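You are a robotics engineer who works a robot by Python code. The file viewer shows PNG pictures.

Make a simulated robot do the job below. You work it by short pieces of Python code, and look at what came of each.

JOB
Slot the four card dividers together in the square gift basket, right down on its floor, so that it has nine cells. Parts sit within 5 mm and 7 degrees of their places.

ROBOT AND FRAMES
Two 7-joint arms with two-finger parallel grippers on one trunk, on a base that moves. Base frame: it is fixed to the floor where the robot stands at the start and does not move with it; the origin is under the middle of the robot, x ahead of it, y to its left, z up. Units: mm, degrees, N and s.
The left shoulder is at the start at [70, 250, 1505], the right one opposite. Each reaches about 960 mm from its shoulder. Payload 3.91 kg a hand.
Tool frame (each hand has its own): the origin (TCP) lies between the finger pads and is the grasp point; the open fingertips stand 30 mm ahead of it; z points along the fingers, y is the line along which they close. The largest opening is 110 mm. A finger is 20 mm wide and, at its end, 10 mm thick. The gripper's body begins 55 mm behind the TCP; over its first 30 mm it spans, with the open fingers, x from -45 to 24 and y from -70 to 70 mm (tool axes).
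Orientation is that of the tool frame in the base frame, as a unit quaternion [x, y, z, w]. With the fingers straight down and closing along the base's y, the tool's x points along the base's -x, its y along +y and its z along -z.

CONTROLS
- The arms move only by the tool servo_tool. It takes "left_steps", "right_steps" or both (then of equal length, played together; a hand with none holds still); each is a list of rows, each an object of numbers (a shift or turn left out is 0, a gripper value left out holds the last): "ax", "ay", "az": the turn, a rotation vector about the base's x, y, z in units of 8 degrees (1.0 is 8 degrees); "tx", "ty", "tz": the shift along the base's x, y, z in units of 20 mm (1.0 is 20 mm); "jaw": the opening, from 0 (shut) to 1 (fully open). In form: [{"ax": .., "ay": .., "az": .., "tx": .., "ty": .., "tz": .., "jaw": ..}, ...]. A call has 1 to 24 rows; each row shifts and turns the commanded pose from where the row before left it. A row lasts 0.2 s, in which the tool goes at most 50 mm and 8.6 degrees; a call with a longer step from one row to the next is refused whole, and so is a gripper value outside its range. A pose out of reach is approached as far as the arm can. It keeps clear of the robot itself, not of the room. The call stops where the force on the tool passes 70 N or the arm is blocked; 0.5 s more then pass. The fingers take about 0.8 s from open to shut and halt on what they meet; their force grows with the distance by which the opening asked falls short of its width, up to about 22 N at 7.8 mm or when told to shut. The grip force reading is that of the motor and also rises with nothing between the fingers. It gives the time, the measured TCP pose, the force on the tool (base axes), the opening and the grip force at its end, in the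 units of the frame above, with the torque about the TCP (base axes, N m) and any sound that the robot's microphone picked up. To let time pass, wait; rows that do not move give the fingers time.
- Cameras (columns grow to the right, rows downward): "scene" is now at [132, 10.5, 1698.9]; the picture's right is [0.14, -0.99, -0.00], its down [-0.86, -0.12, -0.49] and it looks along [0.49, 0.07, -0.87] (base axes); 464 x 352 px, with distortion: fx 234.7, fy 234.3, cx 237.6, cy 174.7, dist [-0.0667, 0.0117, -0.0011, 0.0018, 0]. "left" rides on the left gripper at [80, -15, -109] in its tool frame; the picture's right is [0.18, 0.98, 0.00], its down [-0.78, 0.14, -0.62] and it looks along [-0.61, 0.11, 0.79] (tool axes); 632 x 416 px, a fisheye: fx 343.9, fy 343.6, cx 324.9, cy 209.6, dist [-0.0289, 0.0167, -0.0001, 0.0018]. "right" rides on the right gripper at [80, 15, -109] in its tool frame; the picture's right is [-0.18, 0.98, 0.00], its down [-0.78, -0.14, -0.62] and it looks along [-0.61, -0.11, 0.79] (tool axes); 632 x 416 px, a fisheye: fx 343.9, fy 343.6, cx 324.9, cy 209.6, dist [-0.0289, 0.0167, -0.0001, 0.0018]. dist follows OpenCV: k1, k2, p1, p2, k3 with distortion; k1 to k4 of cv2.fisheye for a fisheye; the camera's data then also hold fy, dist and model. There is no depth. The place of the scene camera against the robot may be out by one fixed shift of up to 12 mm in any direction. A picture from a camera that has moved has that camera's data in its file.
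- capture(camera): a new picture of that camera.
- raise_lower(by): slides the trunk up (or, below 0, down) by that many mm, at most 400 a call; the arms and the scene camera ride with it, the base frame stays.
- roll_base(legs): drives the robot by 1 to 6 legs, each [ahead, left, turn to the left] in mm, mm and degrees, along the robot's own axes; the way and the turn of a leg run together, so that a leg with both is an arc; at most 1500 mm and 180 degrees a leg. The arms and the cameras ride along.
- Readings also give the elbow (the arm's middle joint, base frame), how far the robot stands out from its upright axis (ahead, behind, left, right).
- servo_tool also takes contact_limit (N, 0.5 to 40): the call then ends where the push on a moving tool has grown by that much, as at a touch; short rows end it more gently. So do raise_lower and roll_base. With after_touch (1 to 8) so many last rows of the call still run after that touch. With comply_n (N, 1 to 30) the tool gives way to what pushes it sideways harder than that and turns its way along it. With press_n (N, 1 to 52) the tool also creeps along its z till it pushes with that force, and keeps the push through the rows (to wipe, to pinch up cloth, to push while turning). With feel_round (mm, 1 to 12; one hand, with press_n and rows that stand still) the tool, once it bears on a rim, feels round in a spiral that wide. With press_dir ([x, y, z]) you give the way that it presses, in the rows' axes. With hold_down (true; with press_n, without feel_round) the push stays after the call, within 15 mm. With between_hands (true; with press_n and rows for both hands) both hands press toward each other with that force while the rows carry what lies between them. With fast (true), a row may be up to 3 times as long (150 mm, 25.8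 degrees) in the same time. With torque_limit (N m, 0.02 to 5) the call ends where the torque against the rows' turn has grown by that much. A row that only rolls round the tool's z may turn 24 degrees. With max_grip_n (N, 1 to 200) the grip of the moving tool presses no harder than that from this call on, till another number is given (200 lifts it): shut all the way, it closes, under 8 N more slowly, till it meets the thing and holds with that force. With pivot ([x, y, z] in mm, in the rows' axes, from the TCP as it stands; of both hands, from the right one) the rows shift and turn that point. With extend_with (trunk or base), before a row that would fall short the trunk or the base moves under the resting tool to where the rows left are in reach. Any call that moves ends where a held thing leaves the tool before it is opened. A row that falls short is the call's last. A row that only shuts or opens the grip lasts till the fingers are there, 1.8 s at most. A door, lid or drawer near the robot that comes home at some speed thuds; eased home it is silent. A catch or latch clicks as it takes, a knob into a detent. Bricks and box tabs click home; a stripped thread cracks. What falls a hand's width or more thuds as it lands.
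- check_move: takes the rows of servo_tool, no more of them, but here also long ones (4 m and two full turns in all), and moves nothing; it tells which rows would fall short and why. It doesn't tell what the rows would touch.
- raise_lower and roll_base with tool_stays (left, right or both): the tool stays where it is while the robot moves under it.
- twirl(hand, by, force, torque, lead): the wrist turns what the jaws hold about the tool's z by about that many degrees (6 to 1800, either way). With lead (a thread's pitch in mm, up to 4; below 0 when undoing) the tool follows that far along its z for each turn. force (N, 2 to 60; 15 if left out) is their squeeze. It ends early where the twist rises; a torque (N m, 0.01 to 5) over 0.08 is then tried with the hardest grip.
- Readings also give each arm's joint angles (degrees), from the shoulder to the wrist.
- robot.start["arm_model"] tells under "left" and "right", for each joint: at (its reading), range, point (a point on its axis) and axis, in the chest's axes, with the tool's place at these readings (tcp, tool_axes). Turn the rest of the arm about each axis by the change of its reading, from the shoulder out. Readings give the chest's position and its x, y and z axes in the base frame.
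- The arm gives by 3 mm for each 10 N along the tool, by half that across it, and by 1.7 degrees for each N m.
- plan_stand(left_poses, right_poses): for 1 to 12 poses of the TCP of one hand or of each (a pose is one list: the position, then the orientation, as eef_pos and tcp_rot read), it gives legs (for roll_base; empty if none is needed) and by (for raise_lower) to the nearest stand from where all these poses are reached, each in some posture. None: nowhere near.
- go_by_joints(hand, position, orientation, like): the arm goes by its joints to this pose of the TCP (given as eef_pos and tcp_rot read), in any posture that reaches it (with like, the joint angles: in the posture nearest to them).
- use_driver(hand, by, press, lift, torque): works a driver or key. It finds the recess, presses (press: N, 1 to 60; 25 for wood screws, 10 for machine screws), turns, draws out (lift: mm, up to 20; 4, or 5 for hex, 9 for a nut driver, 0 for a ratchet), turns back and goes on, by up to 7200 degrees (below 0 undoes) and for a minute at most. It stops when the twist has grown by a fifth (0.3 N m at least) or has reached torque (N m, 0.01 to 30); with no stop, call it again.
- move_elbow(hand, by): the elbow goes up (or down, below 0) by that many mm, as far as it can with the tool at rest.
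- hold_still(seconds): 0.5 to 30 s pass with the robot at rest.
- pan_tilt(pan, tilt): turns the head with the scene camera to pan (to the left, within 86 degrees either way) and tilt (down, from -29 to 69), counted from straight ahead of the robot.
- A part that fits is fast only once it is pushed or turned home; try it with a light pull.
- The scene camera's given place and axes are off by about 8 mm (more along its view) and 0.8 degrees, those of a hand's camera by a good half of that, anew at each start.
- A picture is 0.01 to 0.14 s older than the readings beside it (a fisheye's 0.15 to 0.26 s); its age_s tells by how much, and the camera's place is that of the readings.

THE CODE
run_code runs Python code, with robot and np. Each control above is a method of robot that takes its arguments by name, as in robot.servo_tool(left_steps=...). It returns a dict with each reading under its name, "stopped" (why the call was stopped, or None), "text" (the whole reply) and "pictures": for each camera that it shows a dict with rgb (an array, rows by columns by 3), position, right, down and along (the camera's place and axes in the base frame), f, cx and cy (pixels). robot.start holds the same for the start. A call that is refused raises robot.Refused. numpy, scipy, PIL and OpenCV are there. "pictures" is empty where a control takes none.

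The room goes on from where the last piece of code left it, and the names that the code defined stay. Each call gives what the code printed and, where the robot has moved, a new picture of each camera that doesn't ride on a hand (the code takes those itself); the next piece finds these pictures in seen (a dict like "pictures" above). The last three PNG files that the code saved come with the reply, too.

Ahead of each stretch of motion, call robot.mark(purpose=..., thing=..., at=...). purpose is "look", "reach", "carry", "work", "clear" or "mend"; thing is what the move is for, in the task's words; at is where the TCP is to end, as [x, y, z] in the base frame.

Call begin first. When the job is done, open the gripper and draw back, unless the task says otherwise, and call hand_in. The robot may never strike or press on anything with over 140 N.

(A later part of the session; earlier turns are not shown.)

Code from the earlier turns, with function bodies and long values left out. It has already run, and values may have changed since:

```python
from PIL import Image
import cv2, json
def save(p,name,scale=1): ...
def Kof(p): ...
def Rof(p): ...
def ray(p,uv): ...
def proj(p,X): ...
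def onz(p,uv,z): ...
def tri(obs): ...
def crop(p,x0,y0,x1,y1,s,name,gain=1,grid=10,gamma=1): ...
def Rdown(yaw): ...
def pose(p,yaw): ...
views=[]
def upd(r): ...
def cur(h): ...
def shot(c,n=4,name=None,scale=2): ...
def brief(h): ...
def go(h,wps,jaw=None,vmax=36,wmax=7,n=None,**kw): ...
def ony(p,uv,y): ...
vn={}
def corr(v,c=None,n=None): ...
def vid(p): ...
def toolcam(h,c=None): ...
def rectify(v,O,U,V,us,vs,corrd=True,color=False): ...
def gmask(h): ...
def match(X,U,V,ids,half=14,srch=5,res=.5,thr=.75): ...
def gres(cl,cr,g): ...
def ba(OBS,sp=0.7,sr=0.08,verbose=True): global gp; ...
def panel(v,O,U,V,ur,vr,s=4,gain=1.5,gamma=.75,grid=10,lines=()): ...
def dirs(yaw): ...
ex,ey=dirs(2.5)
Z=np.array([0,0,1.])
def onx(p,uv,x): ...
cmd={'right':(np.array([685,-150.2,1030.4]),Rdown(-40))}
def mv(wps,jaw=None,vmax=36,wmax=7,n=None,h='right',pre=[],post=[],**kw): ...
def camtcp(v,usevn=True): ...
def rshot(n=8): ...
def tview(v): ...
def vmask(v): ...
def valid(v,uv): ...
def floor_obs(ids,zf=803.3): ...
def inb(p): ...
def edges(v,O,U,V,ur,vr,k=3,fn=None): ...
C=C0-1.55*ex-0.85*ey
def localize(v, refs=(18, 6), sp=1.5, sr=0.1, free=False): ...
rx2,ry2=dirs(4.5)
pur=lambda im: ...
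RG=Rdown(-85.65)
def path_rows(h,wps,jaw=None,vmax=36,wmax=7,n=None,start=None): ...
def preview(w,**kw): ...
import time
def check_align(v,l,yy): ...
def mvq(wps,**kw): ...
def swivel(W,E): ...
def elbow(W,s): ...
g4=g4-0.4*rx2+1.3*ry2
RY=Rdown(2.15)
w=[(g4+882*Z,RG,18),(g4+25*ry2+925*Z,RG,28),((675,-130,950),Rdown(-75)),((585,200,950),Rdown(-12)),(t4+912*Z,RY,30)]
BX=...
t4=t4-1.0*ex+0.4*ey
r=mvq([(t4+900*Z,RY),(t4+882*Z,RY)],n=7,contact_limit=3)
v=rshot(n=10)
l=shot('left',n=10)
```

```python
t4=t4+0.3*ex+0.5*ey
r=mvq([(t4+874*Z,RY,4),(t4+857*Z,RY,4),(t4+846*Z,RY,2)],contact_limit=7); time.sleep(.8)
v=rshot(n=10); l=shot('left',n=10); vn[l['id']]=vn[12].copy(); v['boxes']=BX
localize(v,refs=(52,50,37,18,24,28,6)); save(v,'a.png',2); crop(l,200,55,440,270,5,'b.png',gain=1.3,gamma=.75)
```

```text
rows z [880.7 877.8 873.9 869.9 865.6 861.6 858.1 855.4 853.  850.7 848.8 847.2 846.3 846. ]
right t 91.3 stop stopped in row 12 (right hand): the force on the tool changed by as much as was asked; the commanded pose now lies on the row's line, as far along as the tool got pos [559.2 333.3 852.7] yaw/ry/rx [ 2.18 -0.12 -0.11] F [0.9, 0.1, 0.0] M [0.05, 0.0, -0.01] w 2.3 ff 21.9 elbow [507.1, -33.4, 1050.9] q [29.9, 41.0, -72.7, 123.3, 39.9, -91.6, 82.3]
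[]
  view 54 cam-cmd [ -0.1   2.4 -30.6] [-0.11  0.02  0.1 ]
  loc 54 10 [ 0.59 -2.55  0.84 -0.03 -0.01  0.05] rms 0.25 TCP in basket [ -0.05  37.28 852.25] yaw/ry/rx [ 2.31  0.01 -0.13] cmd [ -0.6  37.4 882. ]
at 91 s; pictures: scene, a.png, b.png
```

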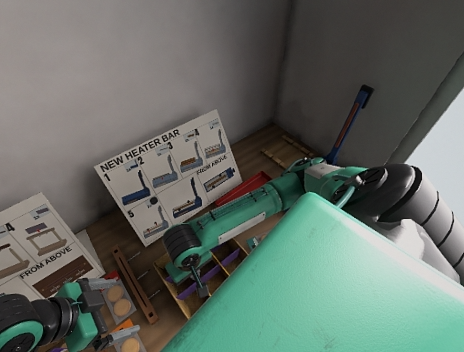

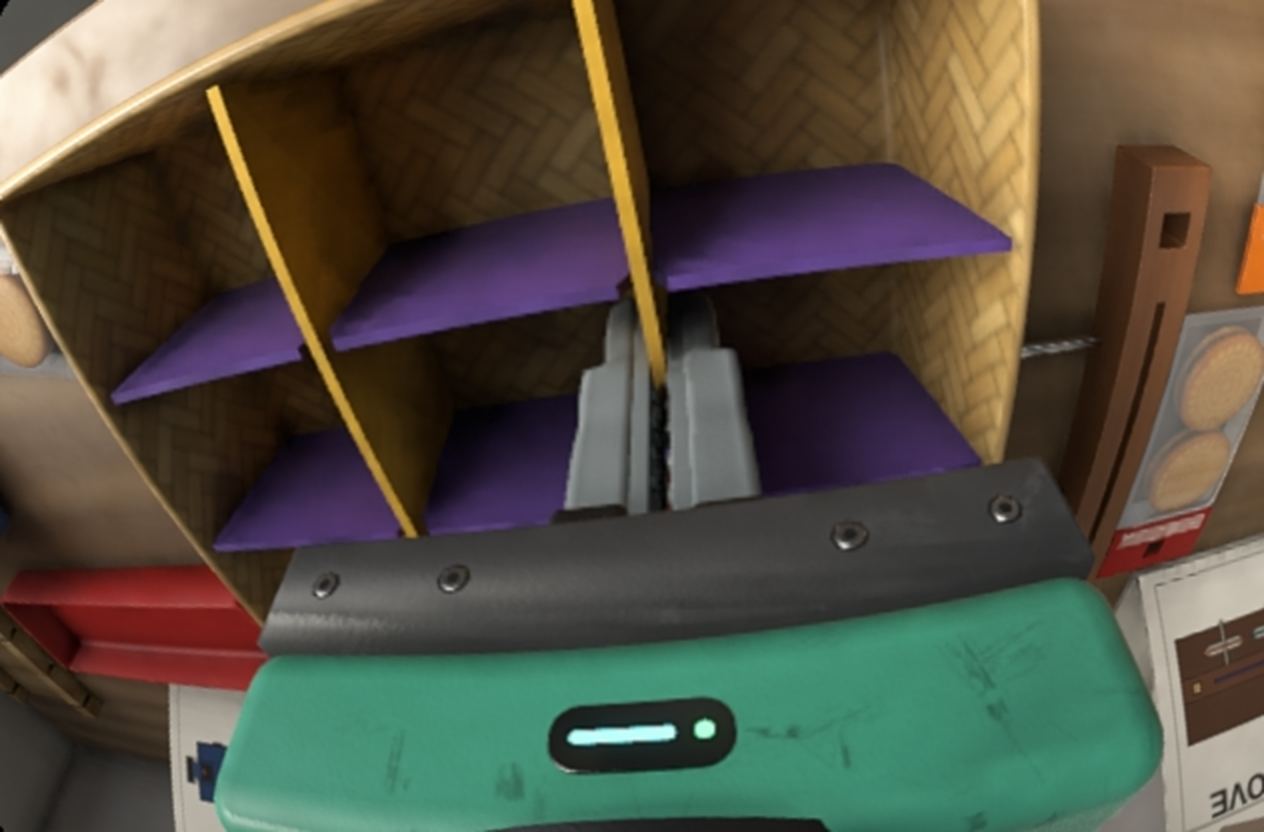

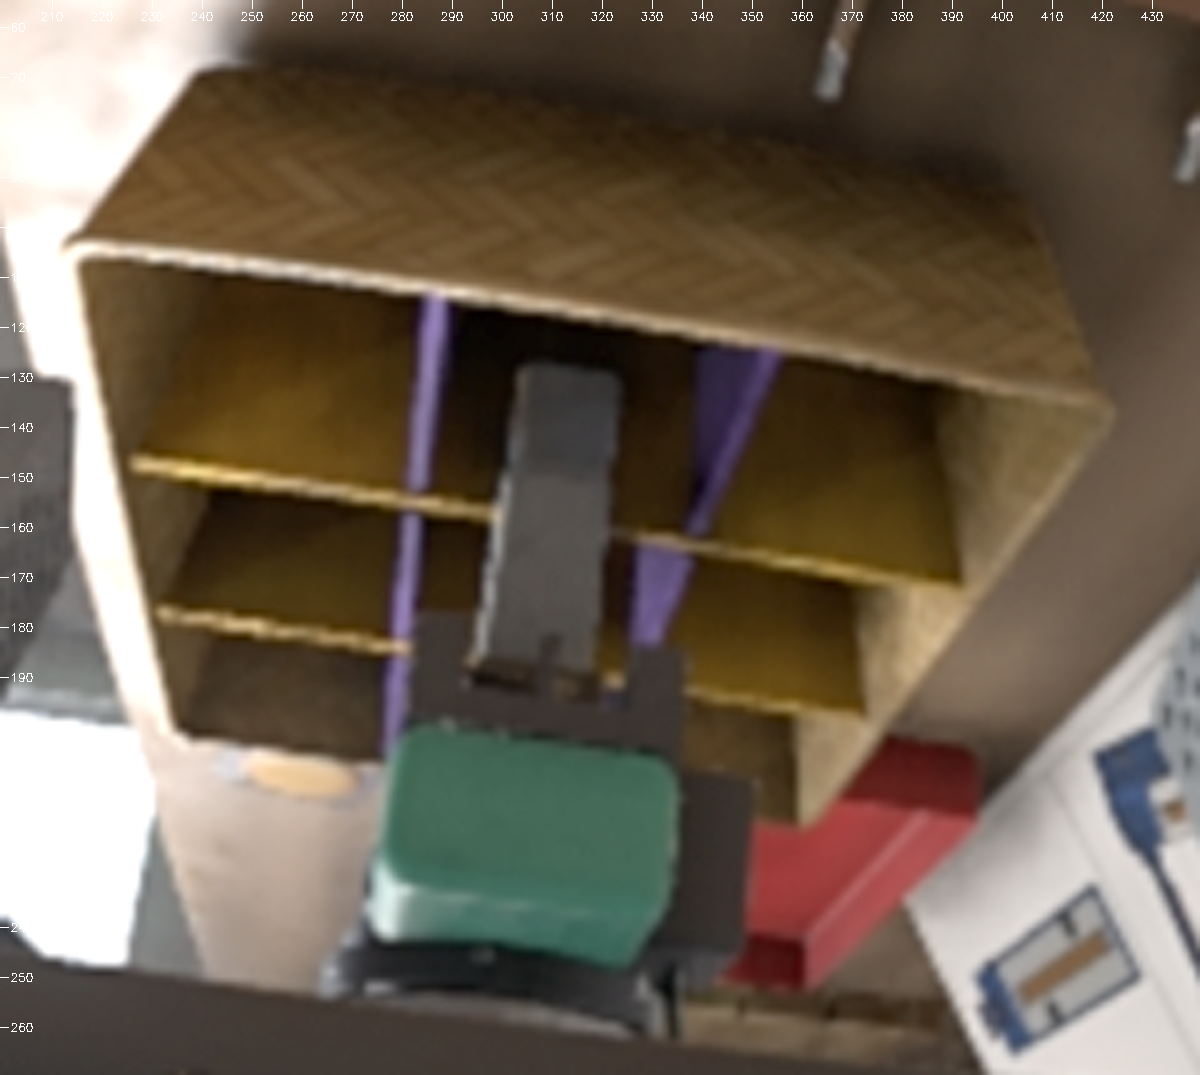

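```python
cmd['right']=(t4+851*Z,RY)
end=np.array([548,295,985.])
robot.mark(purpose='clear',thing='card divider',at=end.tolist())
r=upd(robot.servo_tool(right_steps=[{'jaw':.18}]))
w=[(t4+895*Z,RY,20),(end,RY,30)]
rows=path_rows('right',w,start=cmd['right'])
zs=851+np.cumsum([q['tz']*20 for q in rows])
for q,z in zip(rows,zs): q['jaw']=.22 if z<905 else 1.0
print(zs.round(0),robot.check_move(right_steps=rows)['text'])
r=upd(robot.servo_tool(right_steps=rows)); cmd['right']=(end,RY); brief('right'); time.sleep(1.2)
v=rshot(n=10); l=shot('left',n=10); vn[l['id']]=vn[12].copy()
save(v,'a.png',2)
Image.fromarray(np.hstack([panel(q,C+853.7*Z,ex,ey,(-105,105),(-125,125),s=3.5,gain=1.4) for q in (v,l)])).save('b.png')
sc=shot('scene'); Image.fromarray(np.hstack([cv2.resize(q['rgb'][60:352,60:400],None,fx=2.3,fy=2.3,interpolation=cv2.INTER_CUBIC) for q in (views[11],sc)])).save('c.png')
```

```text
[856. 869. 887. 908. 930. 955. 975. 985.] every row is in reach
right t 94.0 stop None pos [547.5 294.4 986.4] yaw/ry/rx [ 2.29 -0.11  0.12] F [0.2, -0.3, -0.1] M [-0.01, 0.01, 0.02] w 109.8 ff 0.1 elbow [526.7, -63.9, 1098.1] q [36.6, 47.7, -63.2, 140.2, 55.4, -104.2, 87.6]
  view 56 cam-cmd [0.6 0.  0.8] [ 0.11 -0.08  0.13]
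at 94 s; pictures: scene, a.png, b.png, c.png
```

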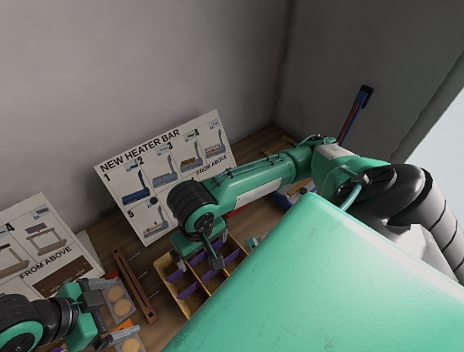

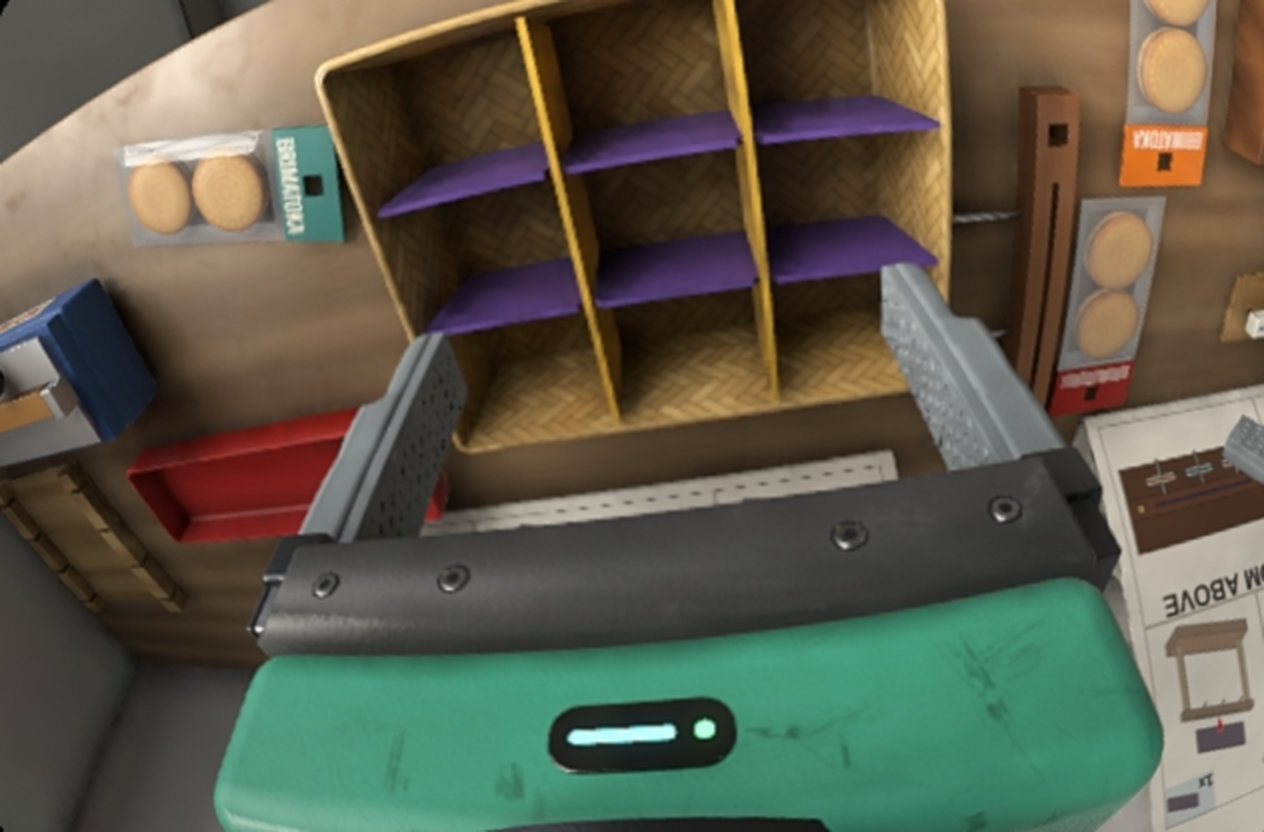

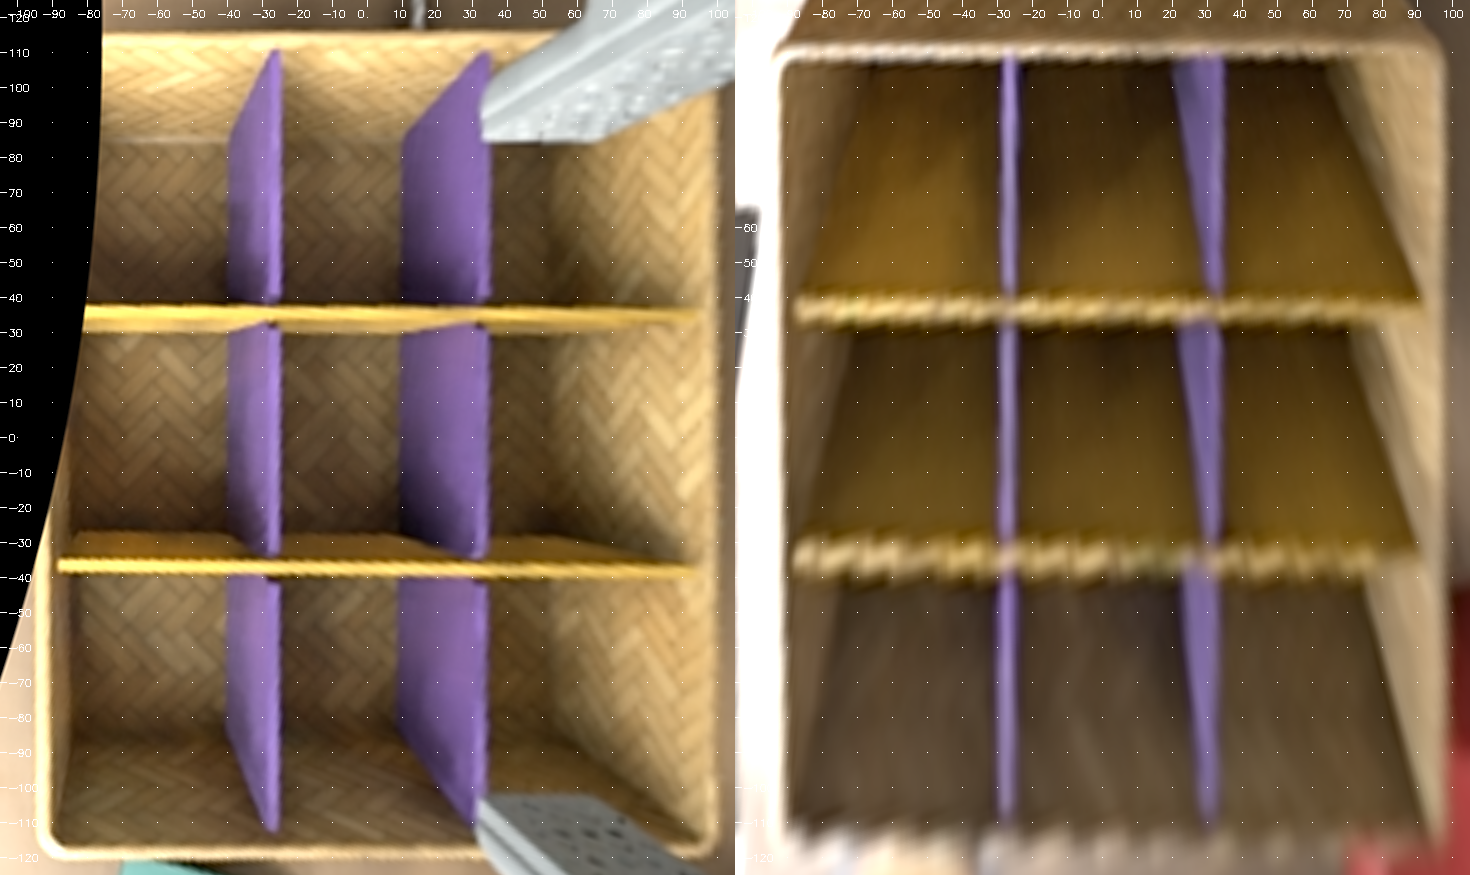

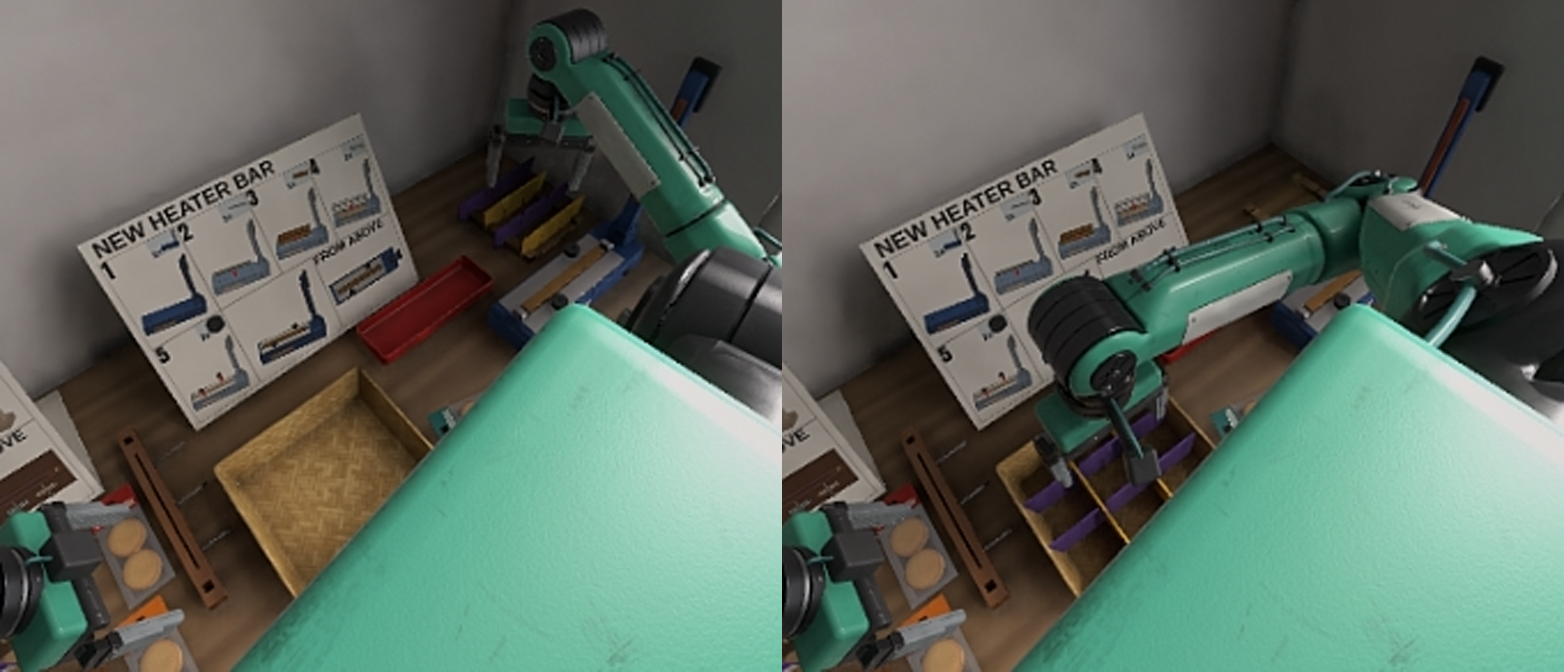

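Request:
hand_in()

```text
Handed in.
```

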